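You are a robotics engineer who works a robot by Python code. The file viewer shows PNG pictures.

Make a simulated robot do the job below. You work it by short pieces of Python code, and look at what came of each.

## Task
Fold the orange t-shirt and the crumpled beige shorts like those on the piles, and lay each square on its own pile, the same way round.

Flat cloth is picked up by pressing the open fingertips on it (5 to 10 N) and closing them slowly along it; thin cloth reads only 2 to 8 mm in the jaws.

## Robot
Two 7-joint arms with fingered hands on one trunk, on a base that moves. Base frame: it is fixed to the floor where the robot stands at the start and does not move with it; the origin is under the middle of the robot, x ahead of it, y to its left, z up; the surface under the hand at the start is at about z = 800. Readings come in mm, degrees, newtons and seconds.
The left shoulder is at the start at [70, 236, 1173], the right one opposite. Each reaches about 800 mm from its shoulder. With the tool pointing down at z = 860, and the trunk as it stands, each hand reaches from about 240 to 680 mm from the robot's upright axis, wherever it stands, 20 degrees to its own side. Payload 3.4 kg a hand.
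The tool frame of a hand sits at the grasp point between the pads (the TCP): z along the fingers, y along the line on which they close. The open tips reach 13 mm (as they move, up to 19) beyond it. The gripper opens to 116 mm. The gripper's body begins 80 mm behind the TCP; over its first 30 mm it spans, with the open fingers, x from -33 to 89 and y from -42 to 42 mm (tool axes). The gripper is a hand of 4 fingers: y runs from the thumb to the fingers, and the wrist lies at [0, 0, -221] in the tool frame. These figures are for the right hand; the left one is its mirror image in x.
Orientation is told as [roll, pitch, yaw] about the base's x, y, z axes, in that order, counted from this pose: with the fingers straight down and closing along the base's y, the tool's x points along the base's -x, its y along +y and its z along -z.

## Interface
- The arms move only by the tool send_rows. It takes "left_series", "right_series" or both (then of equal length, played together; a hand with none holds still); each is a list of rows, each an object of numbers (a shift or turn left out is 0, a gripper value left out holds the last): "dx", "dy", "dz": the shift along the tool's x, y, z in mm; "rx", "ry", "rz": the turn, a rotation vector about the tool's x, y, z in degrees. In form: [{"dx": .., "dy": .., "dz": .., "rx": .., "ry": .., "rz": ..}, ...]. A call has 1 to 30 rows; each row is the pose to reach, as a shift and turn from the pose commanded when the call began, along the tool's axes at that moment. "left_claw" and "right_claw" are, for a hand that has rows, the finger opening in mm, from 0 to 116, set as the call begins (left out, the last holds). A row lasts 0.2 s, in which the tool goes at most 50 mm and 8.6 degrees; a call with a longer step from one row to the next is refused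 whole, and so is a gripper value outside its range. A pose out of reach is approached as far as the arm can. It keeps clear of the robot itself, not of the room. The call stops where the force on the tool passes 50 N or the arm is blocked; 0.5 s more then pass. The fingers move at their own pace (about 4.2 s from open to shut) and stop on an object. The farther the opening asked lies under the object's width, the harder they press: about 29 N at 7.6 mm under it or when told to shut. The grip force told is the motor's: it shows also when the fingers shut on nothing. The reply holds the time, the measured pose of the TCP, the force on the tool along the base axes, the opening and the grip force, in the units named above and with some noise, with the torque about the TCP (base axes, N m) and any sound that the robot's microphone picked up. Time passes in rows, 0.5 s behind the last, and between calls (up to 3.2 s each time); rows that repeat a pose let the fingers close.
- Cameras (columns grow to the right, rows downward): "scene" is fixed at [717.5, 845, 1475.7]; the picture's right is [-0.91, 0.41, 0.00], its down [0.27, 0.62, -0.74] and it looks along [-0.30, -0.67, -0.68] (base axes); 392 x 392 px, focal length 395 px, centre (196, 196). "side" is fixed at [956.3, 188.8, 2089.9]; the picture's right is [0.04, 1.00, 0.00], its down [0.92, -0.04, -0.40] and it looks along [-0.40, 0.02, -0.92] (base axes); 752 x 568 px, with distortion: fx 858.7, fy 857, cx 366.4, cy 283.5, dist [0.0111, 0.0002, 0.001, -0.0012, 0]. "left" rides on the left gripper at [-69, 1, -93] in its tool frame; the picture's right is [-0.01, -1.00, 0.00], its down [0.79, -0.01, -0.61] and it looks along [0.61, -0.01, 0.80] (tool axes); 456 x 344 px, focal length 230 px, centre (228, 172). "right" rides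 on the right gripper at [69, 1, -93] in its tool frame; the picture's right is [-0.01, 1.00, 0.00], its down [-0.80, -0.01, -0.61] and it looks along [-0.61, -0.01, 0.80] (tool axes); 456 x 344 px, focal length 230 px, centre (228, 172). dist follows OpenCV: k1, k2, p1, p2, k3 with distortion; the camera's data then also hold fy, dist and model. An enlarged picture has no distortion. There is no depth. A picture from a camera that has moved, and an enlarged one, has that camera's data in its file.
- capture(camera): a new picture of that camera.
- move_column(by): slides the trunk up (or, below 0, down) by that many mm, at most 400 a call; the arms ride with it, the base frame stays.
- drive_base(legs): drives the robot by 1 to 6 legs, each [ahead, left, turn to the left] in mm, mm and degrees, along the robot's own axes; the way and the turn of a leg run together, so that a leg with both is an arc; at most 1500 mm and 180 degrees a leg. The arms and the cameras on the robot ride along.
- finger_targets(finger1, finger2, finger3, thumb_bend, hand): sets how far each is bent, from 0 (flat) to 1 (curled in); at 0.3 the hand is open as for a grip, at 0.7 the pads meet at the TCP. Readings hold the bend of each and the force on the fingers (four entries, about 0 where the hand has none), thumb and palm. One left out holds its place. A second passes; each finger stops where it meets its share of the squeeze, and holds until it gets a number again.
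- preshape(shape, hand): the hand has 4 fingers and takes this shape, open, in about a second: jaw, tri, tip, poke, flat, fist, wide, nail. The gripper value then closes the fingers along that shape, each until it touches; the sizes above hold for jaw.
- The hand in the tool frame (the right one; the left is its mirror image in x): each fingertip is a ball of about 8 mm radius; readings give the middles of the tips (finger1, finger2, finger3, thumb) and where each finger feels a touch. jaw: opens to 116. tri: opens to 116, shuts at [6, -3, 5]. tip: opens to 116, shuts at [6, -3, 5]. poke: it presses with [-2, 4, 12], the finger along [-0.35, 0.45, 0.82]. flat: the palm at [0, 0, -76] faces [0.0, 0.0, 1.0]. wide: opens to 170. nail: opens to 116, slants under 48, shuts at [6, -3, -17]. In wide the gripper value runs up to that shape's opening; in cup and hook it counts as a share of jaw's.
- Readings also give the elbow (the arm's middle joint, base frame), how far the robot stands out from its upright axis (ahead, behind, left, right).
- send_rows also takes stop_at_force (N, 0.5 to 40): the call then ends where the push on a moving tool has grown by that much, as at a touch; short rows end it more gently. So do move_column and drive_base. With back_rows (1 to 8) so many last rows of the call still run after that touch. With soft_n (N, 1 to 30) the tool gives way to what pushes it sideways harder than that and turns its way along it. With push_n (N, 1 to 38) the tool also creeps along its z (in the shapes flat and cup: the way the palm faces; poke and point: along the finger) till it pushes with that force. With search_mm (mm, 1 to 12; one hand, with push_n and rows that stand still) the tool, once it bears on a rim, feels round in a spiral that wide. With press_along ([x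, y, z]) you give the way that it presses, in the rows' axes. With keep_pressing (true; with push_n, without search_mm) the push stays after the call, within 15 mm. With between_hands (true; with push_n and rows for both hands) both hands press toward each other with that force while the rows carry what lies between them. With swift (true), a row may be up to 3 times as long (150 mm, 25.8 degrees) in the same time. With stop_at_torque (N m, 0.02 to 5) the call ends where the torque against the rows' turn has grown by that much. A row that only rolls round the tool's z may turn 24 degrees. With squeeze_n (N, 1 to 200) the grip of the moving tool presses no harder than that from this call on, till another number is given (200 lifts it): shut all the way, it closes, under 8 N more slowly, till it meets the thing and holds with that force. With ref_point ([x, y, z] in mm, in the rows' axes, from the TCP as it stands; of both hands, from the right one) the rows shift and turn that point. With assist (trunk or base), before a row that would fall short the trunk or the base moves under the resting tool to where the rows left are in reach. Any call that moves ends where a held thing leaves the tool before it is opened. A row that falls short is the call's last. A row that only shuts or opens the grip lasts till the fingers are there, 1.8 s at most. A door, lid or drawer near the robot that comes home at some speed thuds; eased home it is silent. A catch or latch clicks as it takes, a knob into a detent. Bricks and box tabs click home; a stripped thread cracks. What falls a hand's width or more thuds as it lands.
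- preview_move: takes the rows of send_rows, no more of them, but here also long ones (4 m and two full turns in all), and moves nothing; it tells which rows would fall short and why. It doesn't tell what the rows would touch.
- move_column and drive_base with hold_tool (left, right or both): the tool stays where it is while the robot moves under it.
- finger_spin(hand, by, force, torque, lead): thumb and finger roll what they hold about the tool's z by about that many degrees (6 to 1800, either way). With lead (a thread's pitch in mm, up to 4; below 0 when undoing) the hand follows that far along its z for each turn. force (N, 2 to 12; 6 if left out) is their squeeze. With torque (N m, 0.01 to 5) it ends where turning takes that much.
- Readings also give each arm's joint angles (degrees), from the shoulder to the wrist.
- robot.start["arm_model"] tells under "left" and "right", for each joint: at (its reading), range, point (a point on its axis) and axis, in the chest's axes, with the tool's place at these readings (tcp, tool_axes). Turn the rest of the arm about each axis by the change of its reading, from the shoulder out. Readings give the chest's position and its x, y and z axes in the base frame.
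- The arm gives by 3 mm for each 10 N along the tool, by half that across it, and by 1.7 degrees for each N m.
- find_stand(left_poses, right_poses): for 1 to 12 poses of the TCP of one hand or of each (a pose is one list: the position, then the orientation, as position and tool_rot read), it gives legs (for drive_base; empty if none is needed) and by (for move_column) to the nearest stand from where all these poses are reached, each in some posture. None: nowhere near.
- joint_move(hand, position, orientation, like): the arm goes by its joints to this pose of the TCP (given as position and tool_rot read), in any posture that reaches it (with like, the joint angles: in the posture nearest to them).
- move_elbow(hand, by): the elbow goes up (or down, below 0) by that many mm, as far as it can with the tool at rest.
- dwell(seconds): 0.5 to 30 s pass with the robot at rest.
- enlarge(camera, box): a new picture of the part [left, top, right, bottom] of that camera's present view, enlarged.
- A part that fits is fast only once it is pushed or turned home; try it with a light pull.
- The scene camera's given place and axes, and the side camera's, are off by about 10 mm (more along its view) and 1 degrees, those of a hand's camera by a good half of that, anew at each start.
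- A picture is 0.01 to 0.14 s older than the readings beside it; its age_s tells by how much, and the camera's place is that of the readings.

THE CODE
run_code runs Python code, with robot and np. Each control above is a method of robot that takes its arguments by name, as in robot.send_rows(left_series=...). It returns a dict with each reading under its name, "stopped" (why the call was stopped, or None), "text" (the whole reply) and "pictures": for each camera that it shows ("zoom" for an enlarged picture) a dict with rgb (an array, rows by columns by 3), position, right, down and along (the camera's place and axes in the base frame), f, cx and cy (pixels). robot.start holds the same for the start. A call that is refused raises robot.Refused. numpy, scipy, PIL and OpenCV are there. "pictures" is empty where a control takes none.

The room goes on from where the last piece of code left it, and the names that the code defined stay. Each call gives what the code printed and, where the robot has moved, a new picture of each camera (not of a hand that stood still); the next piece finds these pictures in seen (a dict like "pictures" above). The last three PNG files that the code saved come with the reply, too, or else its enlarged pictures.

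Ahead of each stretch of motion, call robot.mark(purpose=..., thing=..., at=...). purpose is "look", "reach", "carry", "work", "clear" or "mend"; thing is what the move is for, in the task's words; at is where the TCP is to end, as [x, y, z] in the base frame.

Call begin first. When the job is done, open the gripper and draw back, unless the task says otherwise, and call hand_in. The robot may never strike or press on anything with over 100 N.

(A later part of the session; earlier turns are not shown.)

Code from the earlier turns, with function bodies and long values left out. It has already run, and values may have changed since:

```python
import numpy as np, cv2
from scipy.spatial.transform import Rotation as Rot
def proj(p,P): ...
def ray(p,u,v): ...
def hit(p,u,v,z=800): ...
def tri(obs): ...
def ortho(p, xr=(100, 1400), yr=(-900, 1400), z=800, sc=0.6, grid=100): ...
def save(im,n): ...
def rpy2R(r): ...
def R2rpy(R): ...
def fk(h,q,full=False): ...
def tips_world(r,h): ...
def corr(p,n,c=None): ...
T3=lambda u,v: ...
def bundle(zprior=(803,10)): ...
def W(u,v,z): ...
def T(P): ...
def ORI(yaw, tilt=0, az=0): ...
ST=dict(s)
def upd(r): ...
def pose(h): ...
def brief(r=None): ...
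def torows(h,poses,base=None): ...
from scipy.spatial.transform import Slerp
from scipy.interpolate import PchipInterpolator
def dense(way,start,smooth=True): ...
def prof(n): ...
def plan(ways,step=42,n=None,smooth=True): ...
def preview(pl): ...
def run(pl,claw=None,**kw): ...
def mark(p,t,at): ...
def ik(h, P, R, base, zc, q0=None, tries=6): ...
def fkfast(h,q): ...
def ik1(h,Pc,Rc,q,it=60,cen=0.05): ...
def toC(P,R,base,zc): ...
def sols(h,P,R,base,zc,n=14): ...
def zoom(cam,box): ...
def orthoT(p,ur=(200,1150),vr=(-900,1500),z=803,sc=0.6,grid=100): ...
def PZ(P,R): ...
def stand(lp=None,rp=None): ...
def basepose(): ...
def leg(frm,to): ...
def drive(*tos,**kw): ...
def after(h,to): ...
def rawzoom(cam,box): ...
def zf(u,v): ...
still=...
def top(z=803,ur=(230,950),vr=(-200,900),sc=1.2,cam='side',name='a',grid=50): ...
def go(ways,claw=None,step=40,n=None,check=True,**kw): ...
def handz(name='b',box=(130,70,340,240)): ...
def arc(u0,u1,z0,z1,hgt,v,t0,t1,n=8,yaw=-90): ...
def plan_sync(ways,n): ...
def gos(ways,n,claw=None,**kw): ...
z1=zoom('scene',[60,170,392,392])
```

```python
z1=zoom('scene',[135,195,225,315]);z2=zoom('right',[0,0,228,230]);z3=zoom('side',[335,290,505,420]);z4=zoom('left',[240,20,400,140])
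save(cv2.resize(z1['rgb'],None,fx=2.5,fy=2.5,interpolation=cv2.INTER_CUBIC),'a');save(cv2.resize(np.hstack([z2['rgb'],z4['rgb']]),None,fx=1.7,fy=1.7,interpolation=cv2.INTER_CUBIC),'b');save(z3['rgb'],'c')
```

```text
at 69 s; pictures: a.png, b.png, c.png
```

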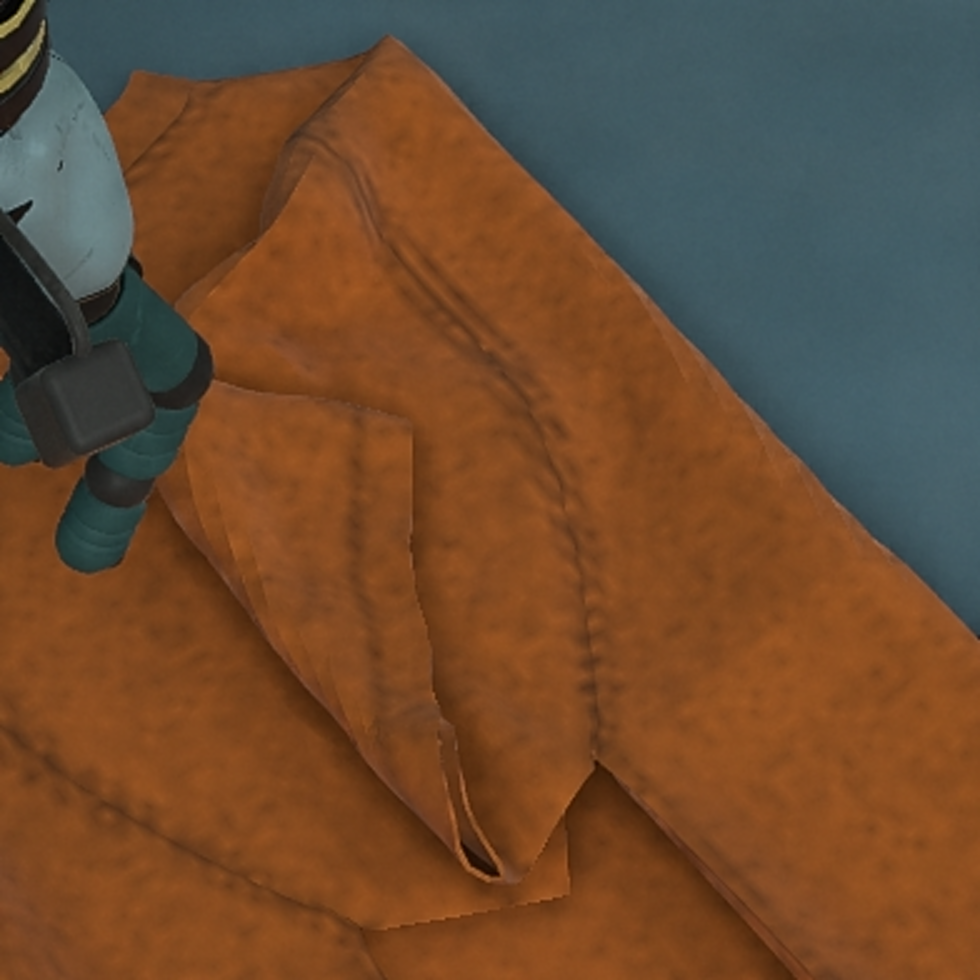

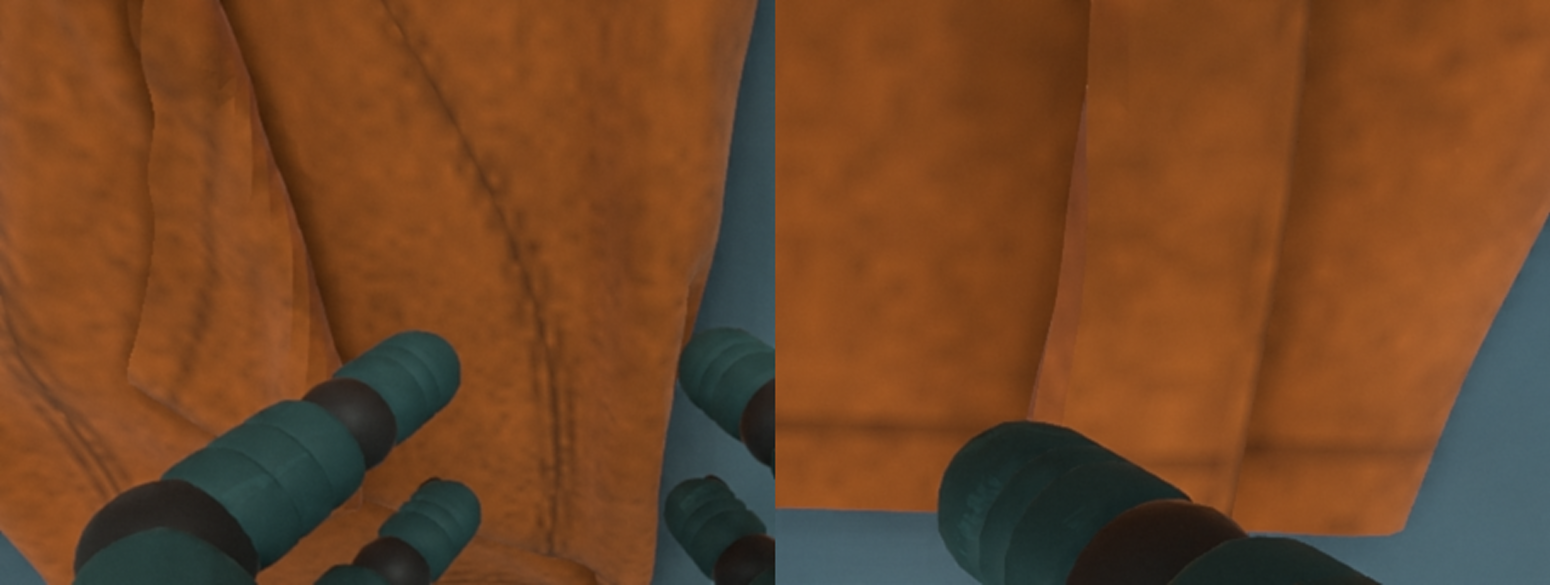

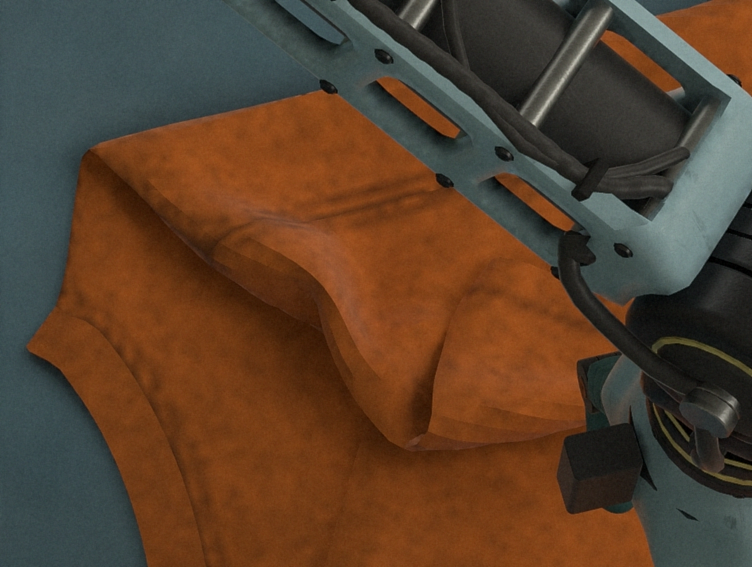

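```python
def show(obs,nm=''):
    X,e=tri(obs);print(nm,T(X).round(1),[float(x) for x in e]);return T(X)
show([(z1,412/2.5,430/2.5),(z2,128/1.7,380/1.7)],'tip')
show([(z1,392/2.5,35/2.5),(z3,88,150)],'shoulder corner')
show([(z1,132/2.5,71/2.5),(z3,27,349)],'collar tip')
show([(z1,315/2.5,143/2.5),(z3,222,252)],'seam')
print(T(hit(z3,488,262,815)).round(),T(hit(z3,412,447,812)).round())
for uv in [(1232,540),(1030,420),(1407,532),(1305,0),(1090,0)]:
    print(uv,T(hit(z4,uv[0]/1.7-456,uv[1]/1.7,808)).round())
l=corr(seen['left'],'left');save(orthoT(l,(450,850),(560,800),806,2.5,50),'a')
rr=corr(seen['right'],'right');save(orthoT(rr,(480,830),(20,330),812,2.5,50),'b')
save(orthoT(corr(seen['scene'],'scene'),(480,830),(20,560),812,2.5,50),'c')
```

```text
tip [601.9 221.7 822.4] [1.7, 1.7]
shoulder corner [522.7  82.9 810. ] [0.3, 0.3]
collar tip [590.2  45.4 802.7] [1.4, 1.4]
seam [573.3 120.6 823.2] [2.2, 2.2]
[598. 213. 815.] [657. 170. 812.]
(1232, 540) [545. 739. 808.]
(1030, 420) [586. 717. 808.]
(1407, 532) [514. 737. 808.]
(1305, 0) [560. 657. 808.]
(1090, 0) [590. 657. 808.]
at 69 s; pictures: a.png, b.png, c.png
```

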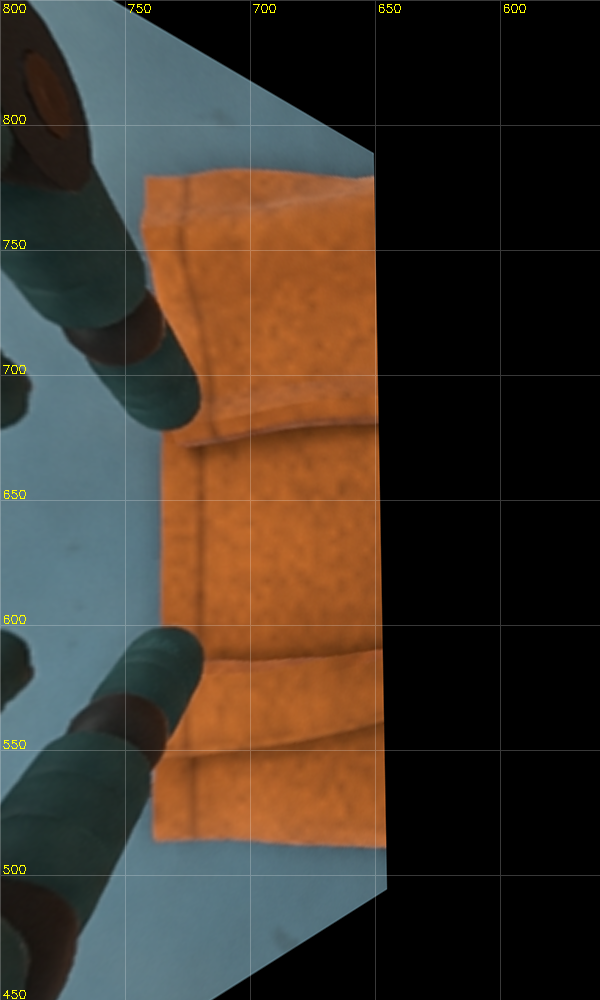

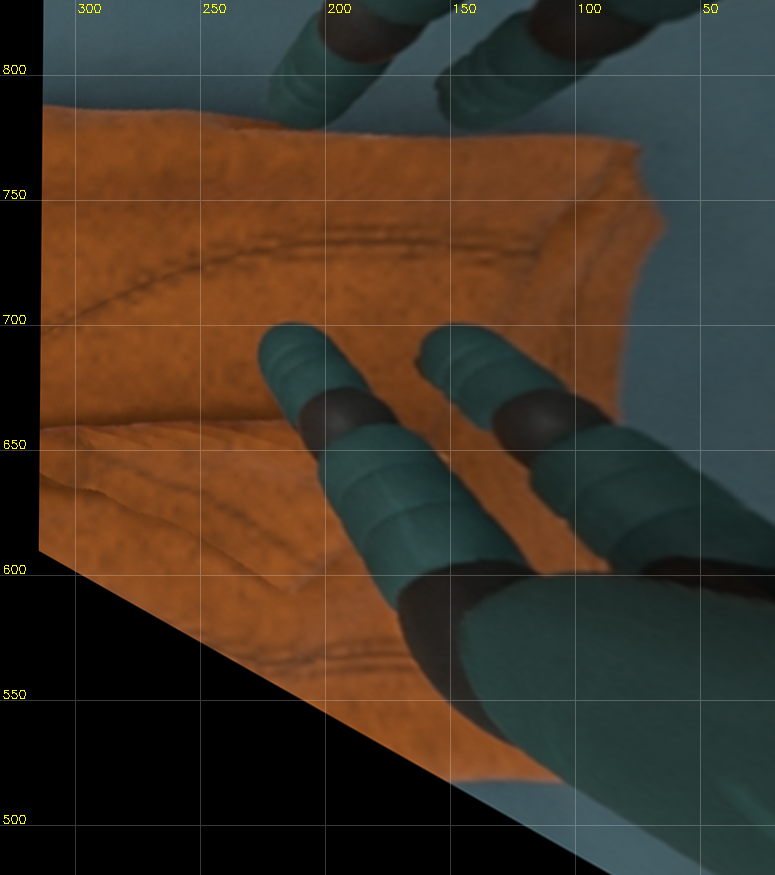

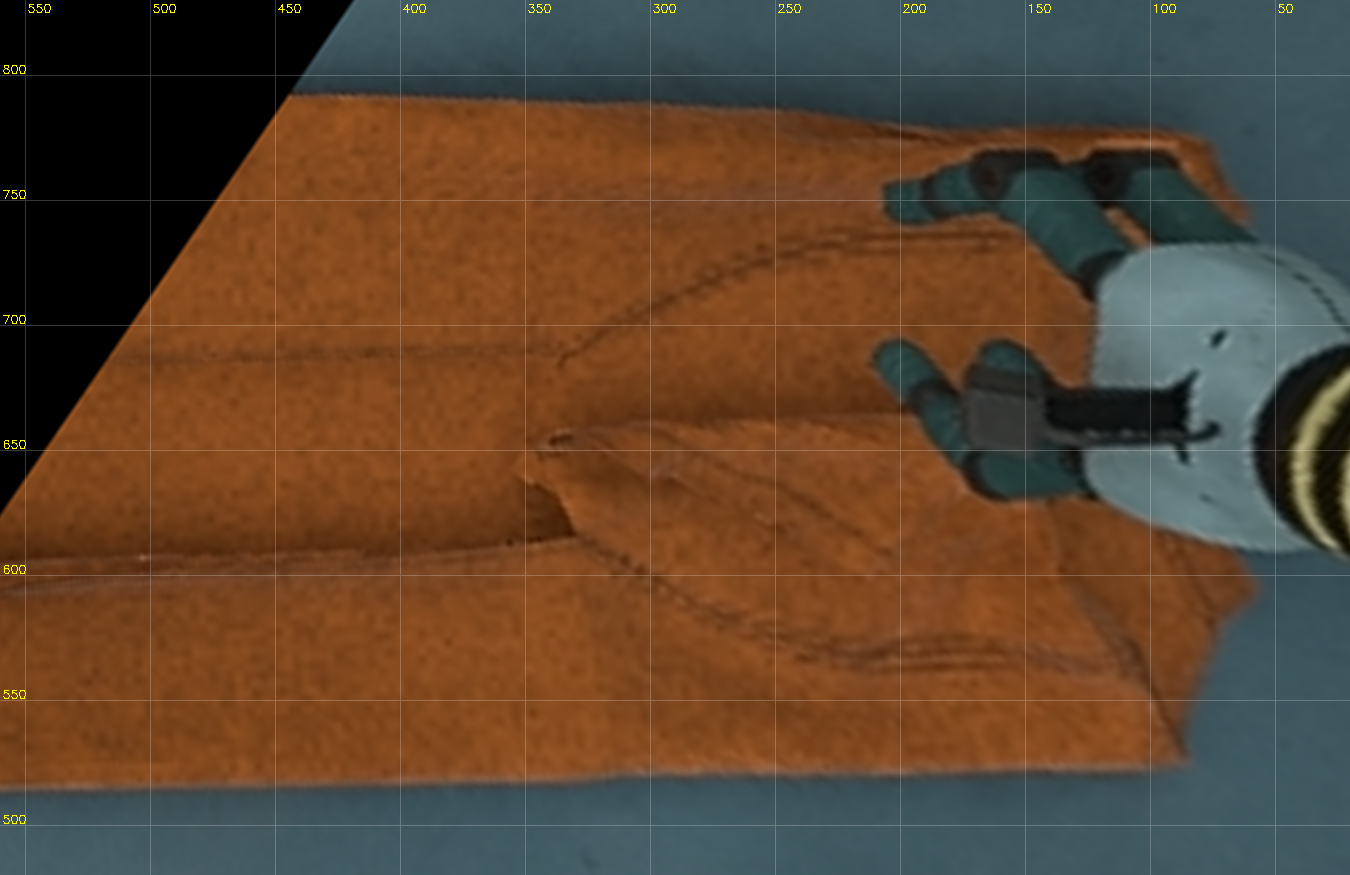

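```python
def tipat(u,v,zb,tilt=15,half=28,yaw=-90):
    t=np.radians(tilt);return (W(u+half*np.cos(t)-5*np.sin(t),v,zb+8+half*np.sin(t)+5*np.cos(t)),ORI(yaw,tilt))
mark('mend','orange t-shirt',tipat(620,706,806)[0])
r=go({'left':[tipat(556,706,840),tipat(551,706,807)],'right':[tipat(615,236,850),tipat(604,236,811)]},step=25)
r=gos({'left':[tipat(586,706,806),tipat(620,706,806)],'right':[tipat(660,236,810),tipat(716,236,808)]},10)
sd=top()
z1=zoom('scene',[100,195,225,320]);save(cv2.resize(z1['rgb'],None,fx=2.5,fy=2.5),'b')
```

```text
left uvz [576.1 705.7 827.6] rot [15.2, -0.3, -79.4] F [0.6, 0.6, 0.3] w 41.2 g 0.1 q [63, 69, -102, 113, 48, -52, 61]
right uvz [629.2 235.3 831.1] rot [15.2, -0.2, -79.3] F [0.1, 0.0, 0.5] w 41.8 g 0.1 q [78, 44, -115, 103, 54, -55, 76]
t 71.3 stopped None base [160.4 417.3] 0.4 chest z 1264.1
left uvz [645.6 706.2 826.1] rot [14.6, -0.1, -79.4] F [-0.7, 0.0, 0.3] w 41.0 g 0.1 q [65, 59, -99, 97, 59, -52, 51]
right uvz [742.2 236.8 828.4] rot [14.7, 0.1, -79.3] F [-1.1, -0.1, 1.5] w 41.4 g 0.0 q [75, 29, -109, 70, 73, -51, 52]
t 73.8 stopped None base [160.4 417.3] 0.4 chest z 1264.4
at 74 s; pictures: scene, right, left, side, a.png, b.png
```

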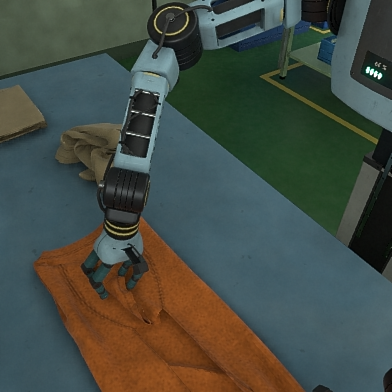

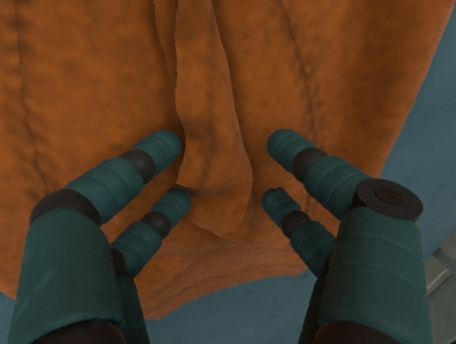

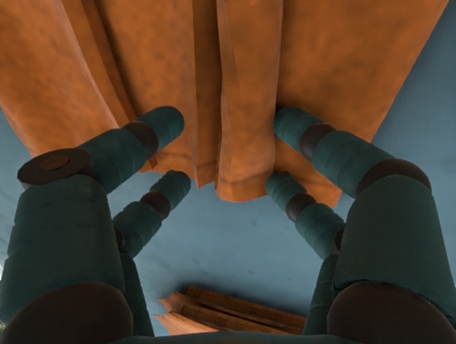

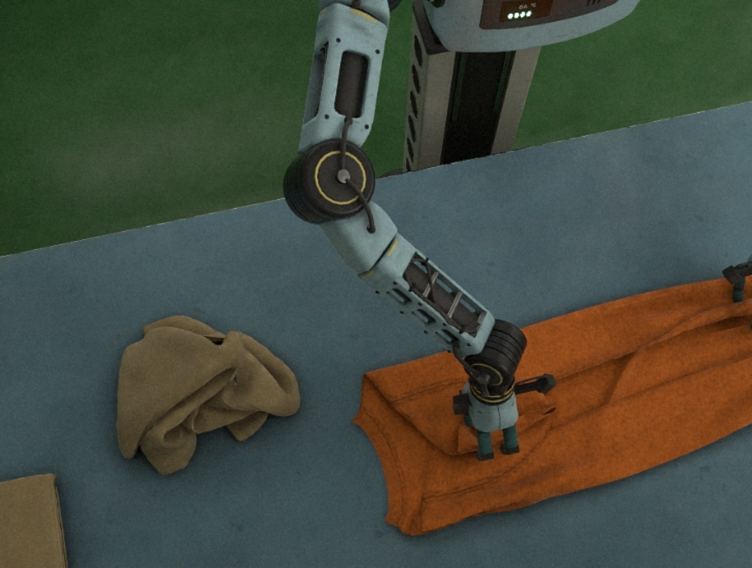

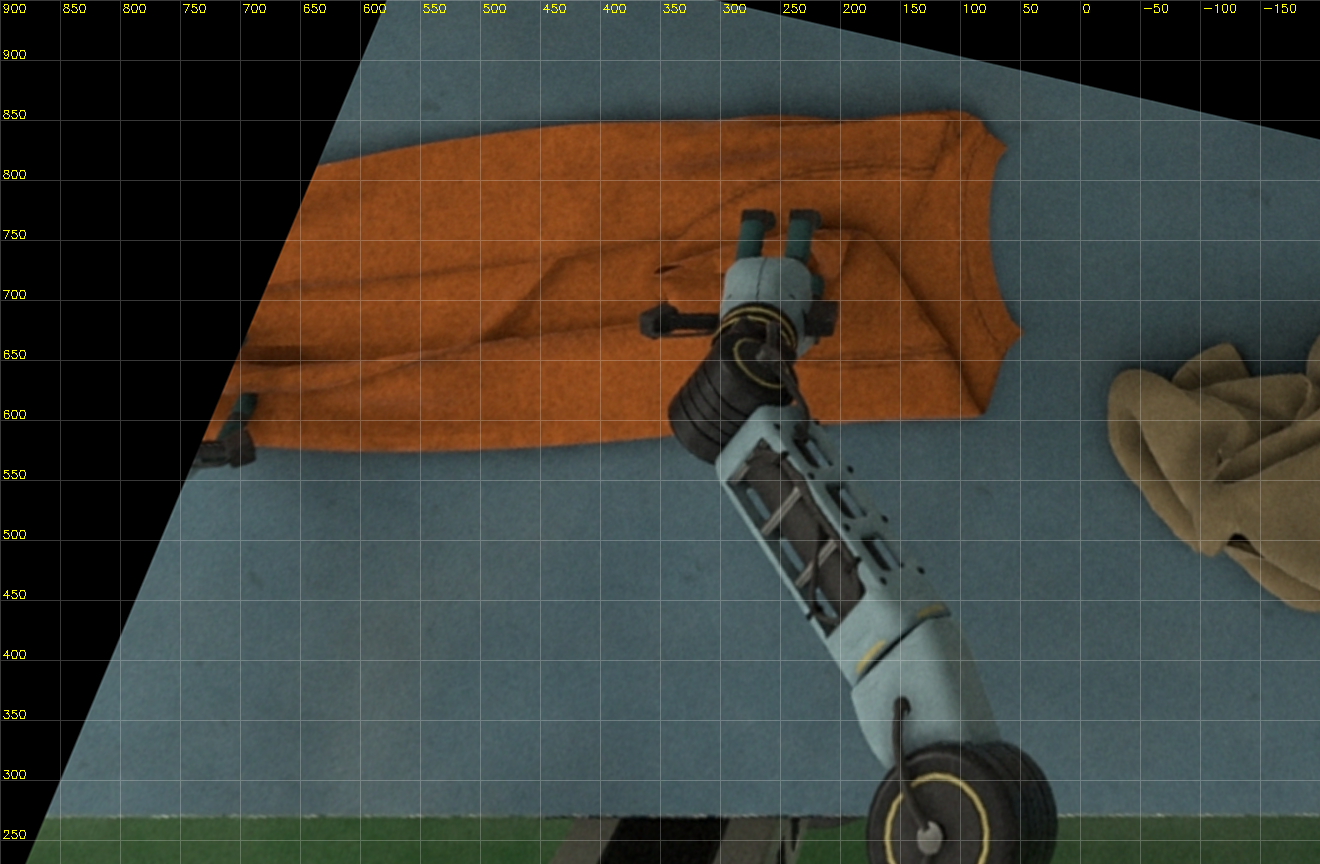

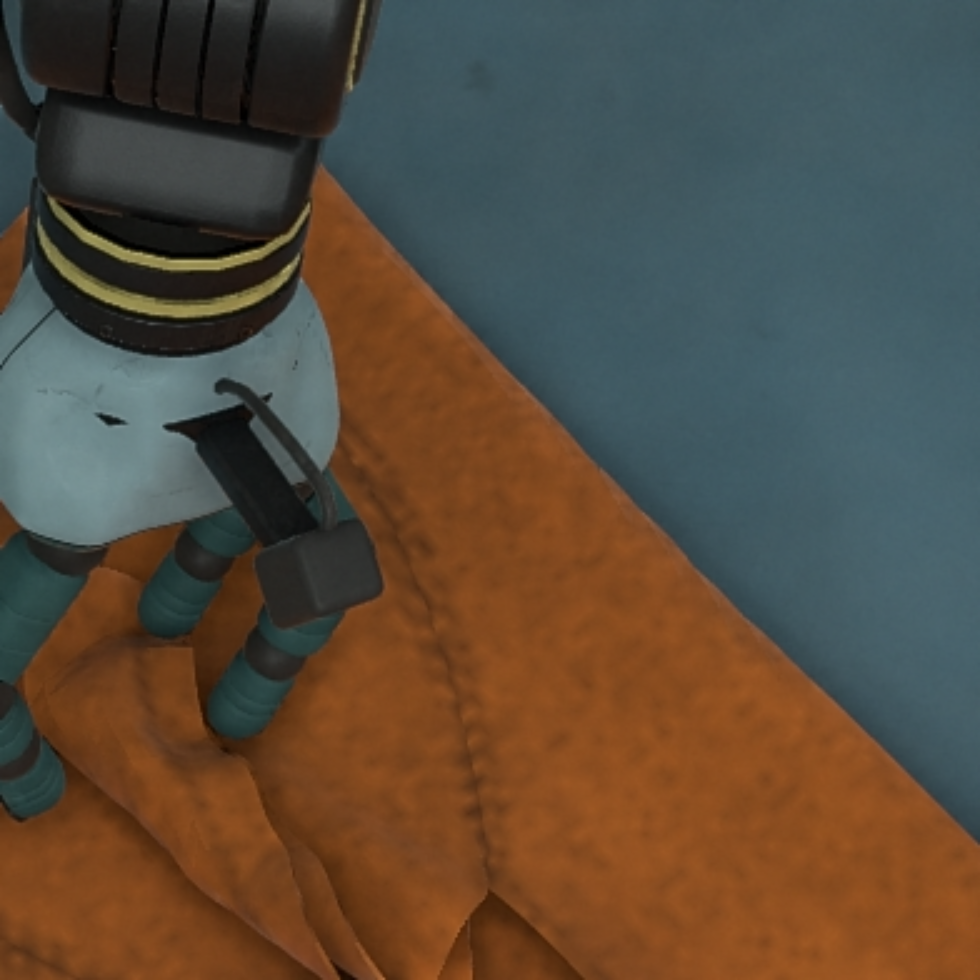

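```python
mark('mend','orange t-shirt',tipat(545,706,806)[0])
r=gos({'left':[tipat(583,706,805.5),tipat(545,706,805.5)],'right':[tipat(665,236,808),tipat(612,236,808)]},10)
sd=top()
z1=zoom('scene',[100,195,225,320]);save(cv2.resize(z1['rgb'],None,fx=2.5,fy=2.5),'b')
```

```text
left uvz [571.2 705.5 825.7] rot [15.3, 0.0, -79.4] F [1.6, 1.0, 2.8] w 39.7 g 0.1 q [63, 69, -103, 114, 47, -52, 62]
right uvz [637.2 235.4 827.9] rot [14.8, 0.1, -79.2] F [0.9, 0.4, 3.4] w 40.2 g 0.0 q [78, 42, -116, 100, 56, -54, 75]
t 76.4 stopped None base [160.4 417.3] 0.4 chest z 1263.6
at 76 s; pictures: scene, right, left, side, a.png, b.png
```

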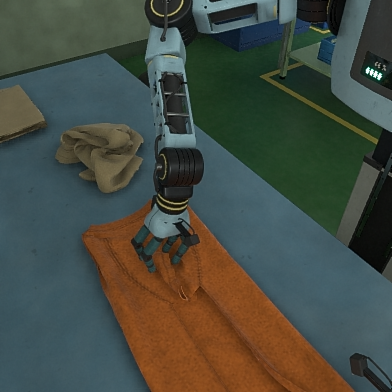

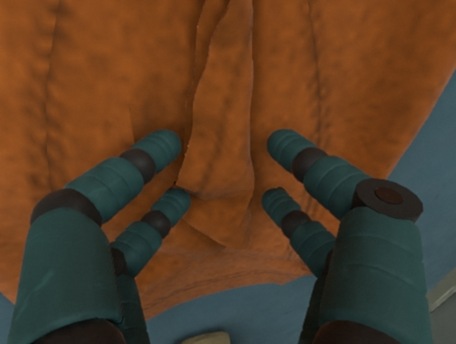

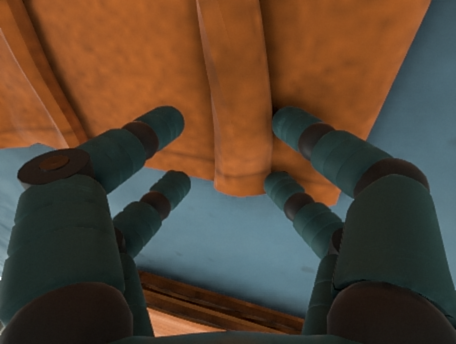

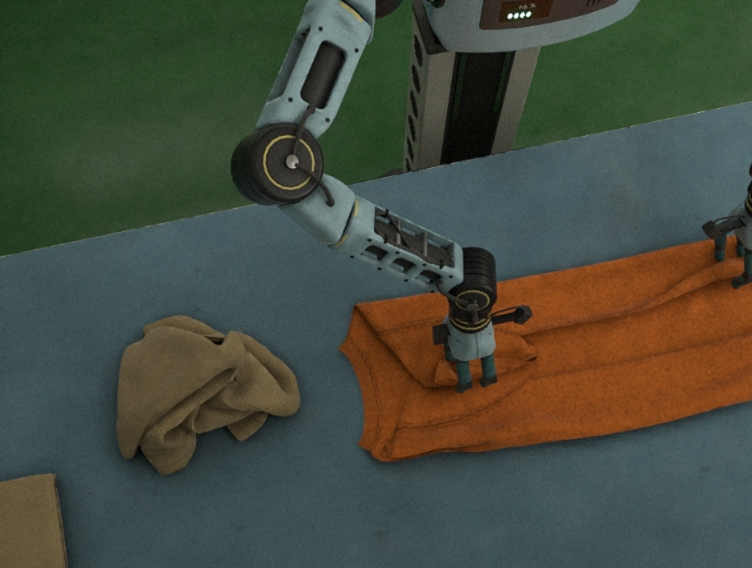

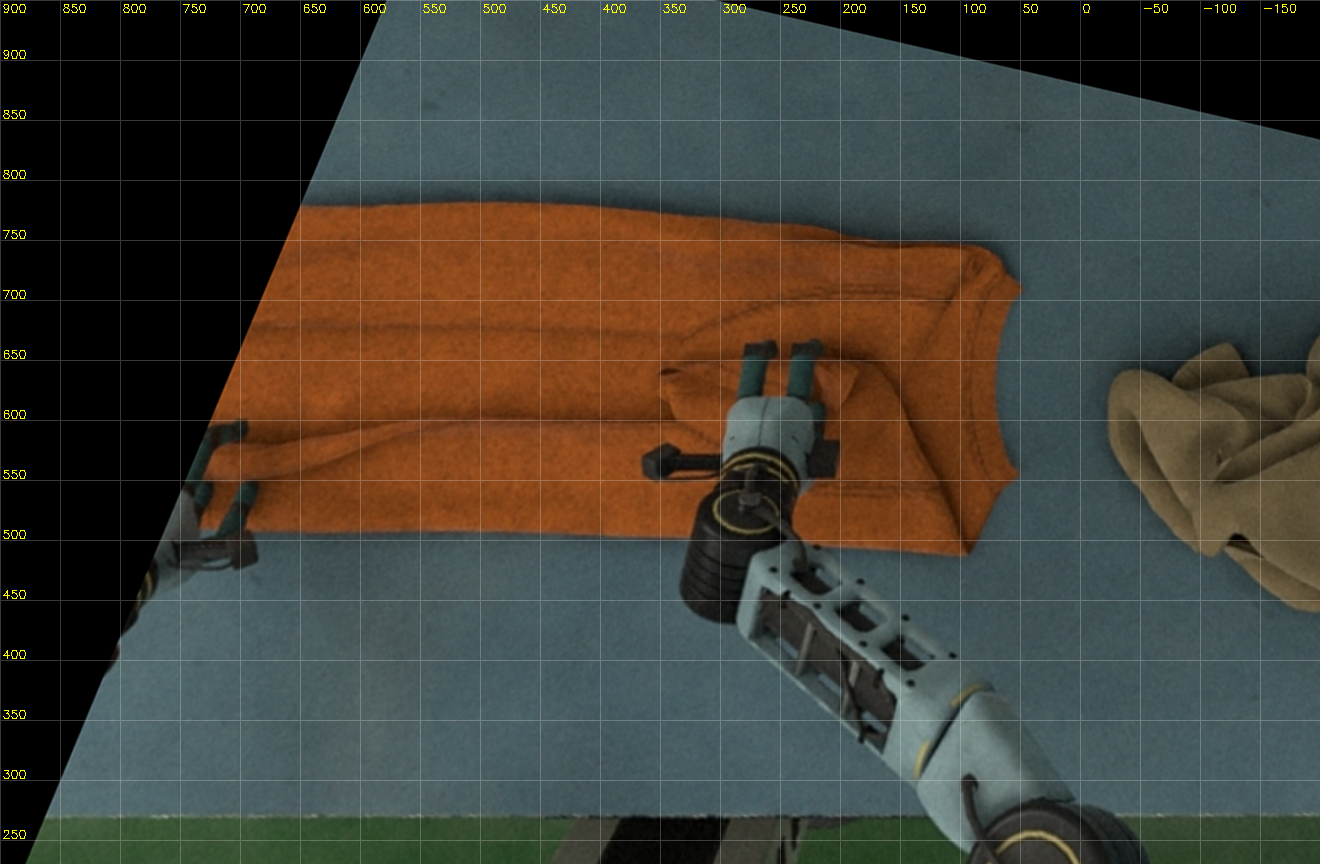

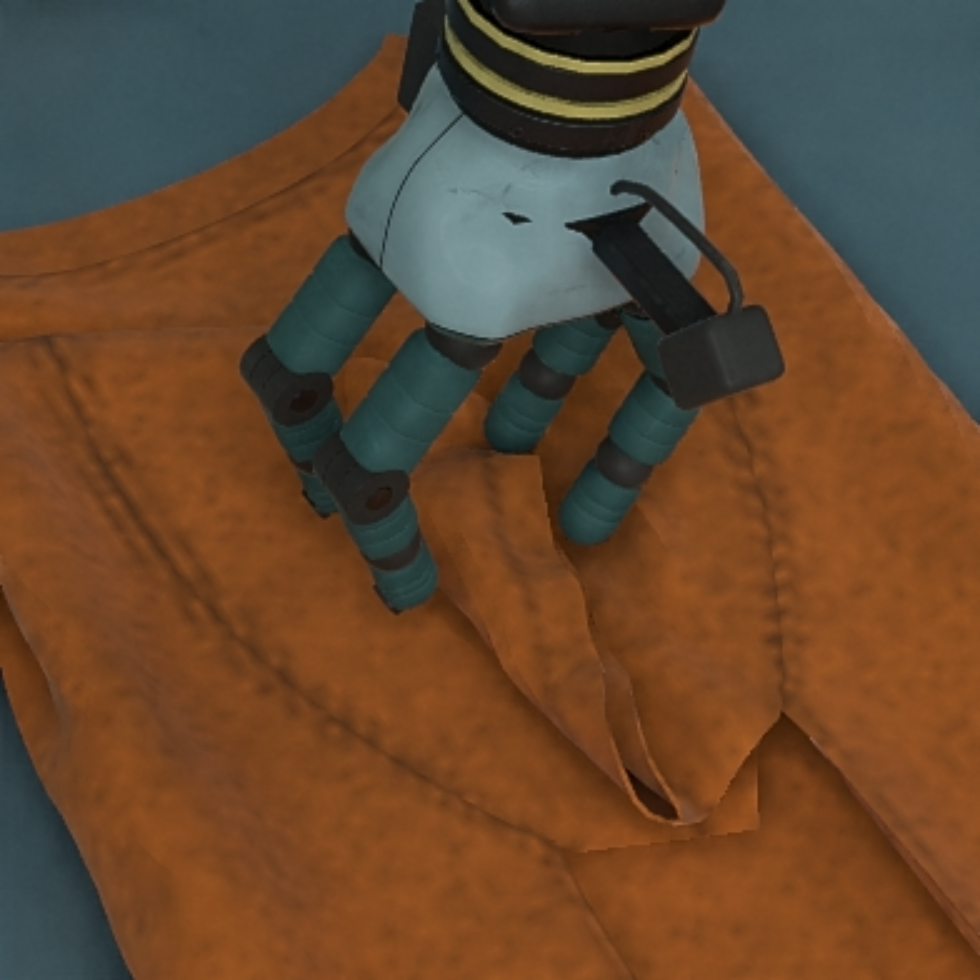

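```python
mark('mend','orange t-shirt',tipat(625,706,860)[0])
r=gos({'left':[tipat(546,706,809),tipat(560,706,810),tipat(580,706,813),tipat(600,706,816),tipat(620,706,818),tipat(628,706,860)],
       'right':[tipat(613,236,813.5),tipat(632,236,818),tipat(658,236,825),tipat(685,236,826),tipat(712,236,824),tipat(722,236,875)]},16)
sd=top()
z1=zoom('scene',[100,195,225,320]);save(cv2.resize(z1['rgb'],None,fx=2.5,fy=2.5),'b')
```

```text
left uvz [653.8 706.5 878.7] rot [15.2, 0.1, -78.9] F [0.1, 0.7, -0.5] w 39.5 g 0.0 q [72, 62, -98, 103, 63, -58, 50]
right uvz [747.7 236.2 895.4] rot [15.4, 0.2, -79.2] F [0.1, 0.1, -0.4] w 40.0 g 0.0 q [84, 34, -110, 79, 76, -57, 53]
t 80.0 stopped None base [160.4 417.3] 0.4 chest z 1262.7
at 80 s; pictures: scene, right, left, side, a.png, b.png
```

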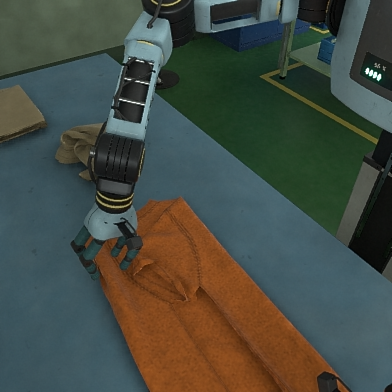

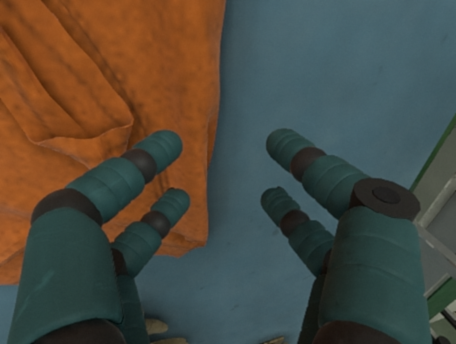

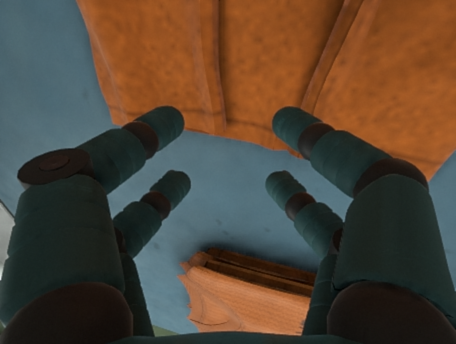

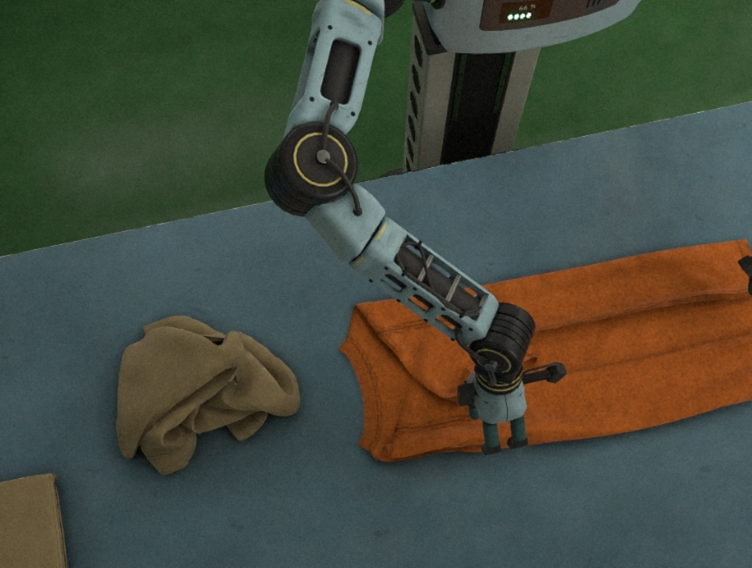

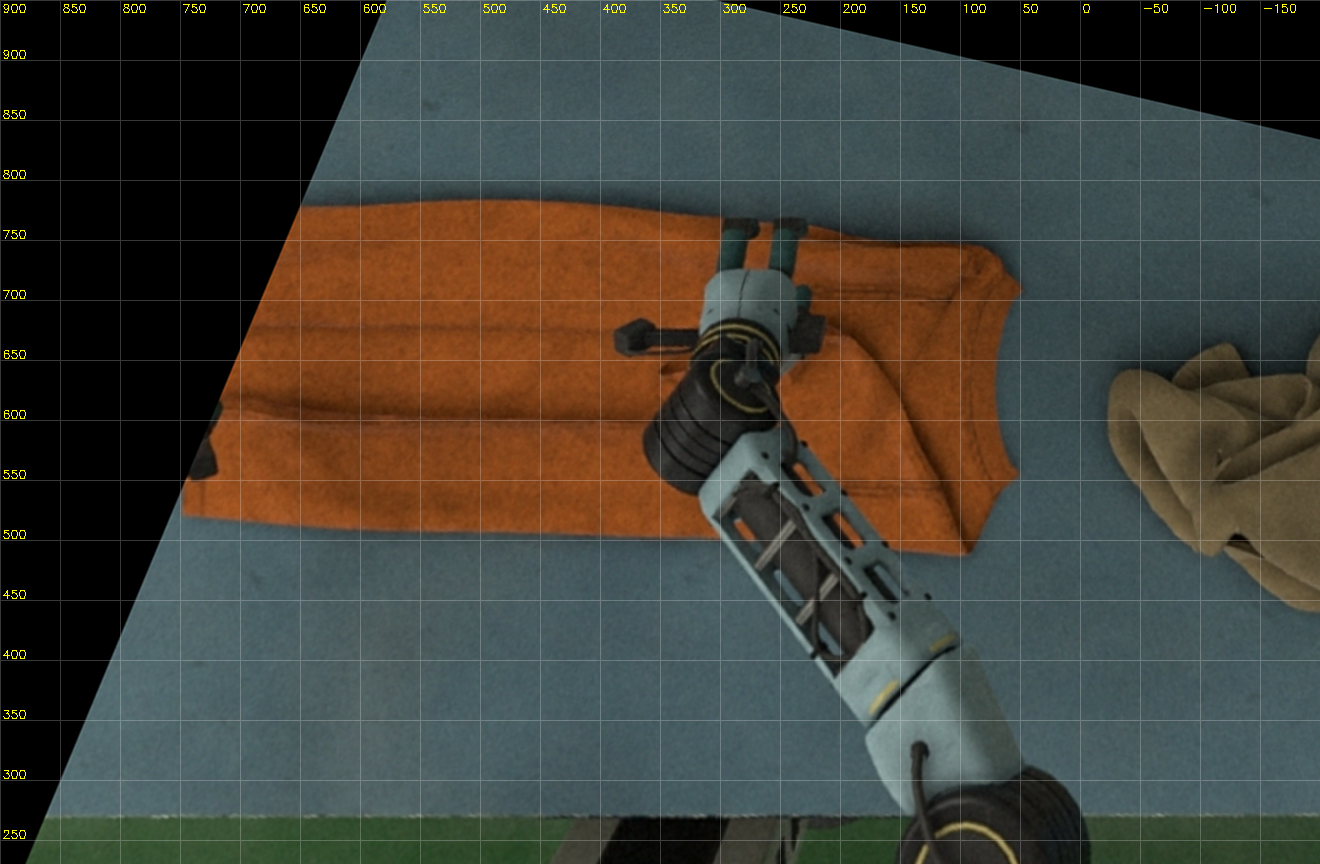

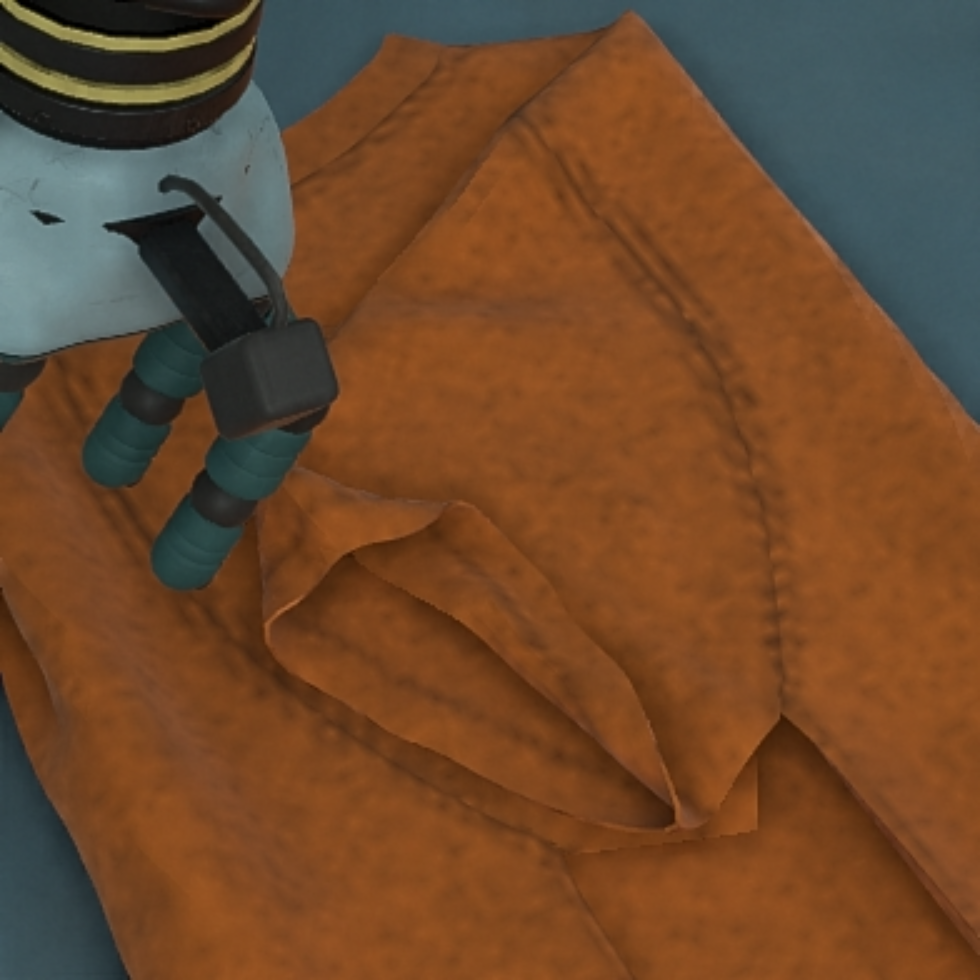

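```python
z1=zoom('scene',[300,20,392,260]);z2=zoom('side',[380,0,660,190])
save(cv2.resize(z1['rgb'],None,fx=2.5,fy=2.5),'a');save(z2['rgb'],'b')
l=corr(seen['left'],'left');save(orthoT(l,(450,850),(560,800),806,2.5,50),'c')
```

```text
at 80 s; pictures: a.png, b.png, c.png
```

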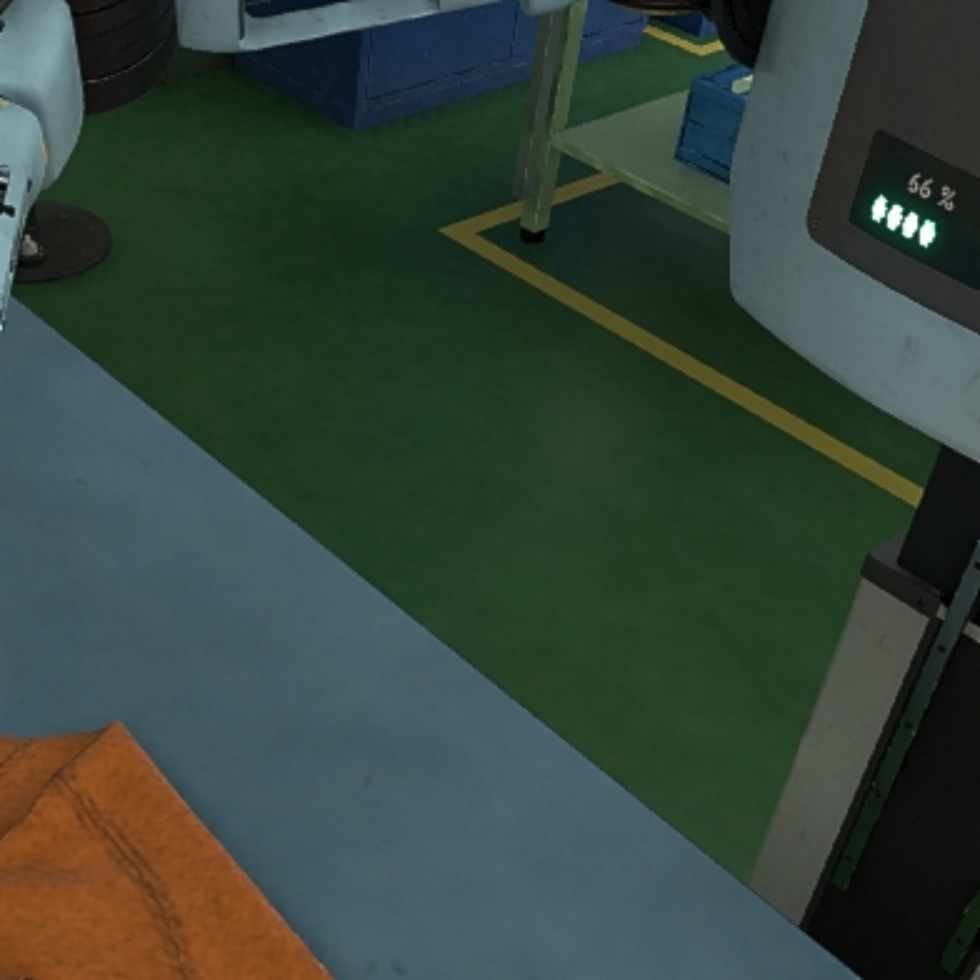

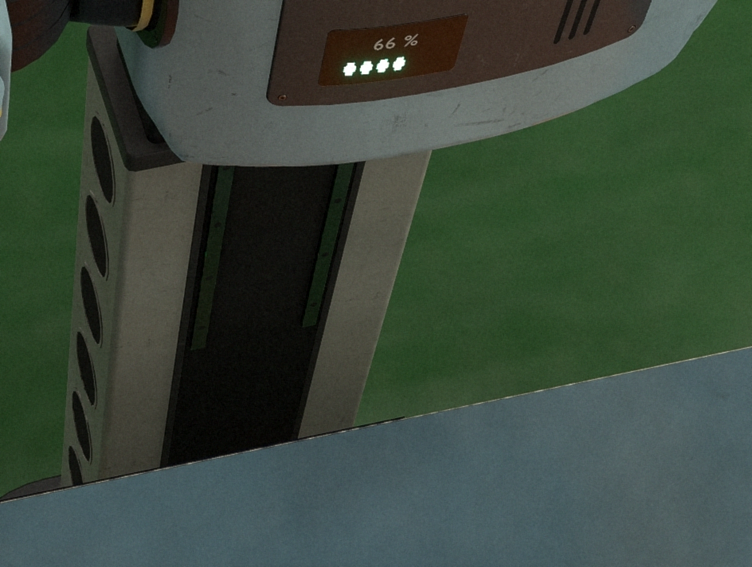

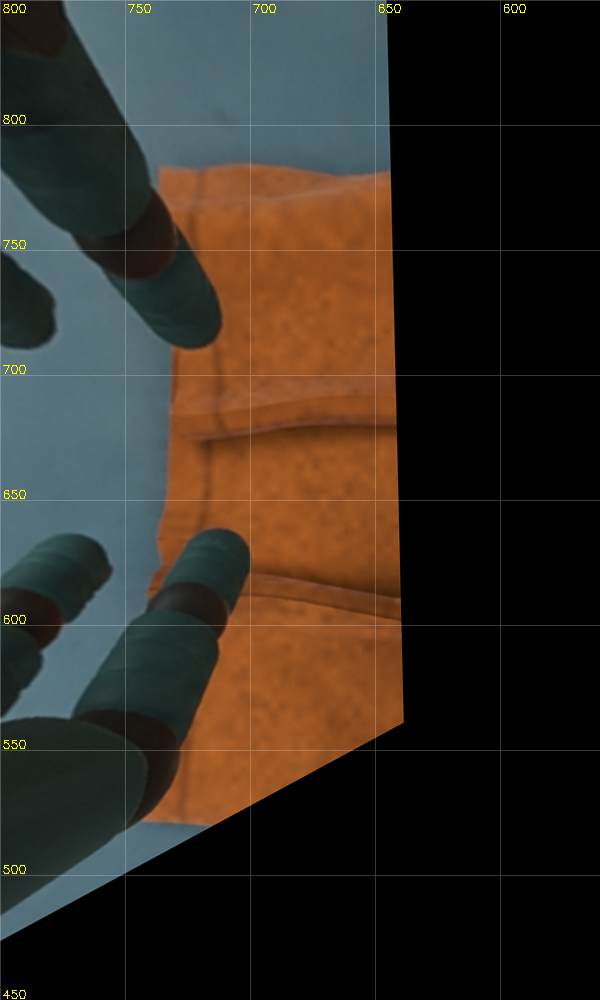

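```python
show([(z1,866/2.5,556/2.5),(z2,131,158)],'column top corner')
show([(z1,842/2.5,888/2.5),(z2,198,349)],'rail end')
show([(z1,814/2.5,224/2.5),(z2,282,97)],'chest screw')
show([(z1,738/2.5,300/2.5),(z2,185,161)],'chest bottom corner')
print(basepose())
def chk(lst,B,zc):
    for h,P,R in lst:
        Pc,Rc=toC(P,R,B,zc)
        y=R2rpy(Rc)[2]
        best=None
        for q7 in(-120,-40,40,120):
            e,q,el,m=ik1(h,Pc,Rc,[75,45,-95,80,80,-70,q7],60,0.1)
            if best is None or (e>2,-m)<(best[0]>2,-best[3]):best=(e,q,el,m)
        print('  ',h,T(P).round(),'err',round(best[0],1),best[1].round().astype(int).tolist(),'elbow',best[2].round(),'m',round(best[3]))
for B,zc,lst in [((205,550,25),1180,[('left',W(553,712,815),ORI(-180)),('right',W(748,708,815),ORI(0)),('left',W(545,600,985),ORI(-180)),('right',W(740,600,985),ORI(0))]),
   ((205,205,25),1180,[('left',W(521,146,835),ORI(-180,25,90)),('right',W(714,146,835),ORI(0,25,90)),('left',W(535,380,820),ORI(-180)),('right',W(740,380,820),ORI(0))])]:
    print(B);chk(lst,B,zc)
```

```text
column top corner [107.5 306.7 905.7] [2.1, 2.1]
rail end [107.7 370.6 671.4] [0.9, 0.9]
chest screw [ 281.9  323.6 1167.2] [2.0, 2.0]
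chest bottom corner [ 263.9  283.9 1107.8] [1.1, 1.1]
(np.float64(160.36346244972043), np.float64(417.2812120274972), 0.40000000000000036)
(205, 550, 25)
   left [553. 712. 815.] err 0.0 [70, 18, -95, 99, 69, -82, -32] elbow [319. 293. -93.] m 33
   right [748. 708. 815.] err 0.0 [70, 14, -84, 57, 73, -81, -21] elbow [ 325. -274.  -88.] m 34
   left [545. 600. 985.] err 0.0 [98, 0, -92, 98, 98, -87, -18] elbow [338. 206.  40.] m 23
   right [740. 600. 985.] err 0.0 [94, 41, -91, 92, 93, -92, -14] elbow [ 291. -397.   15.] m 23
(205, 205, 25)
   left [521. 146. 835.] err 161.7 [55, -21, -96, 60, 52, -113, -18] elbow [ 268.  110. -141.] m 2
   right [714. 146. 835.] err 0.0 [53, 76, -75, 110, 90, -52, -37] elbow [ 145. -497.  -50.] m 34
   left [535. 380. 820.] err 0.0 [70, 23, -95, 105, 69, -83, -31] elbow [315. 314. -90.] m 32
   right [740. 380. 820.] err 0.0 [71, 10, -84, 55, 73, -82, -20] elbow [ 328. -259.  -86.] m 33
at 80 s; pictures: none, as the robot has not moved
```

```python
def feas(h,P,R,B,zc,q7s=(-40,)):
    Pc,Rc=toC(P,R,B,zc);best=-1
    for q7 in q7s:
        e,q,el,m=ik1(h,Pc,Rc,[75,30,-95,80,80,-70,q7],40,0.15)
        if e<2:best=max(best,m)
    return best
for hd in(0,10,20,30):
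  for ub in(170,230):
    ok=[dv for dv in range(-250,400,25) if feas('left',W(535,dv,820),ORI(-180),(ub,0,hd),1180)>6]
    ok2=[dv for dv in range(-400,400,25) if feas('right',W(740,dv,820),ORI(0),(ub,0,hd),1180)>6]
    print(hd,ub,'left',ok[0],ok[-1],'right',(ok2[0],ok2[-1]) if ok2 else None)
```

```text
0 170 left -150 375 right (-400, 0)
0 230 left -175 375 right (-400, 75)
10 170 left -100 375 right (-400, 75)
10 230 left -100 375 right (-400, 150)
20 170 left -50 375 right (-400, 150)
20 230 left -50 375 right (-400, 200)
30 170 left 25 375 right (-400, 225)
30 230 left 0 375 right (-400, 275)
at 80 s; pictures: none, as the robot has not moved
```

```python
hd,ub,zc=13,255,1180
for nm,vb,lst in [('pick',560,[('left',W(553,712,815),ORI(-180)),('right',W(748,708,815),ORI(0))]),
  ('above',560,[('left',W(553,712,915),ORI(-180)),('right',W(748,708,915),ORI(0))]),
  ('lift',560,[('left',W(545,665,985),ORI(-180)),('right',W(740,661,985),ORI(0))]),
  ('lay',160,[('left',W(521,146,835),ORI(-180,15,90)),('right',W(714,146,835),ORI(0,15,90))]),
  ('lay up',160,[('left',W(521,100,900),ORI(-180,0,90)),('right',W(714,100,900),ORI(0,0,90))])]:
    print(nm);chk(lst,(ub,vb,hd),zc)
```

```text
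pick
   left [553. 712. 815.] err 0.0 [65, 38, -94, 122, 63, -84, -17] elbow [ 278.  379. -100.] m 22
   right [748. 708. 815.] err 0.0 [70, -2, -86, 53, 71, -82, -21] elbow [ 324. -200.  -91.] m 21
above
   left [553. 712. 915.] err 0.0 [86, 39, -95, 129, 83, -86, -13] elbow [297. 384. -17.] m 15
   right [748. 708. 915.] err 0.0 [84, 2, -89, 62, 84, -88, -16] elbow [ 340. -217.  -30.] m 25
lift
   left [545. 665. 985.] err 0.0 [92, 29, -87, 127, 94, -92, -5] elbow [320. 341.  12.] m 17
   right [740. 661. 985.] err 0.0 [94, 13, -91, 78, 94, -91, -12] elbow [ 340. -273.   20.] m 24
lay
   left [521. 146. 835.] err 0.0 [79, -11, -107, 97, 79, -92, 8] elbow [324. 155. -58.] m 12
   right [714. 146. 835.] err 0.0 [63, 47, -82, 107, 74, -70, -19] elbow [ 255. -418.  -91.] m 37
lay up
   left [521. 100. 900.] err 0.0 [86, -7, -98, 104, 84, -84, 9] elbow [334. 171. -22.] m 16
   right [714. 100. 900.] err 0.0 [81, 47, -90, 110, 82, -86, -14] elbow [ 272. -419.  -33.] m 29
at 80 s; pictures: none, as the robot has not moved
```

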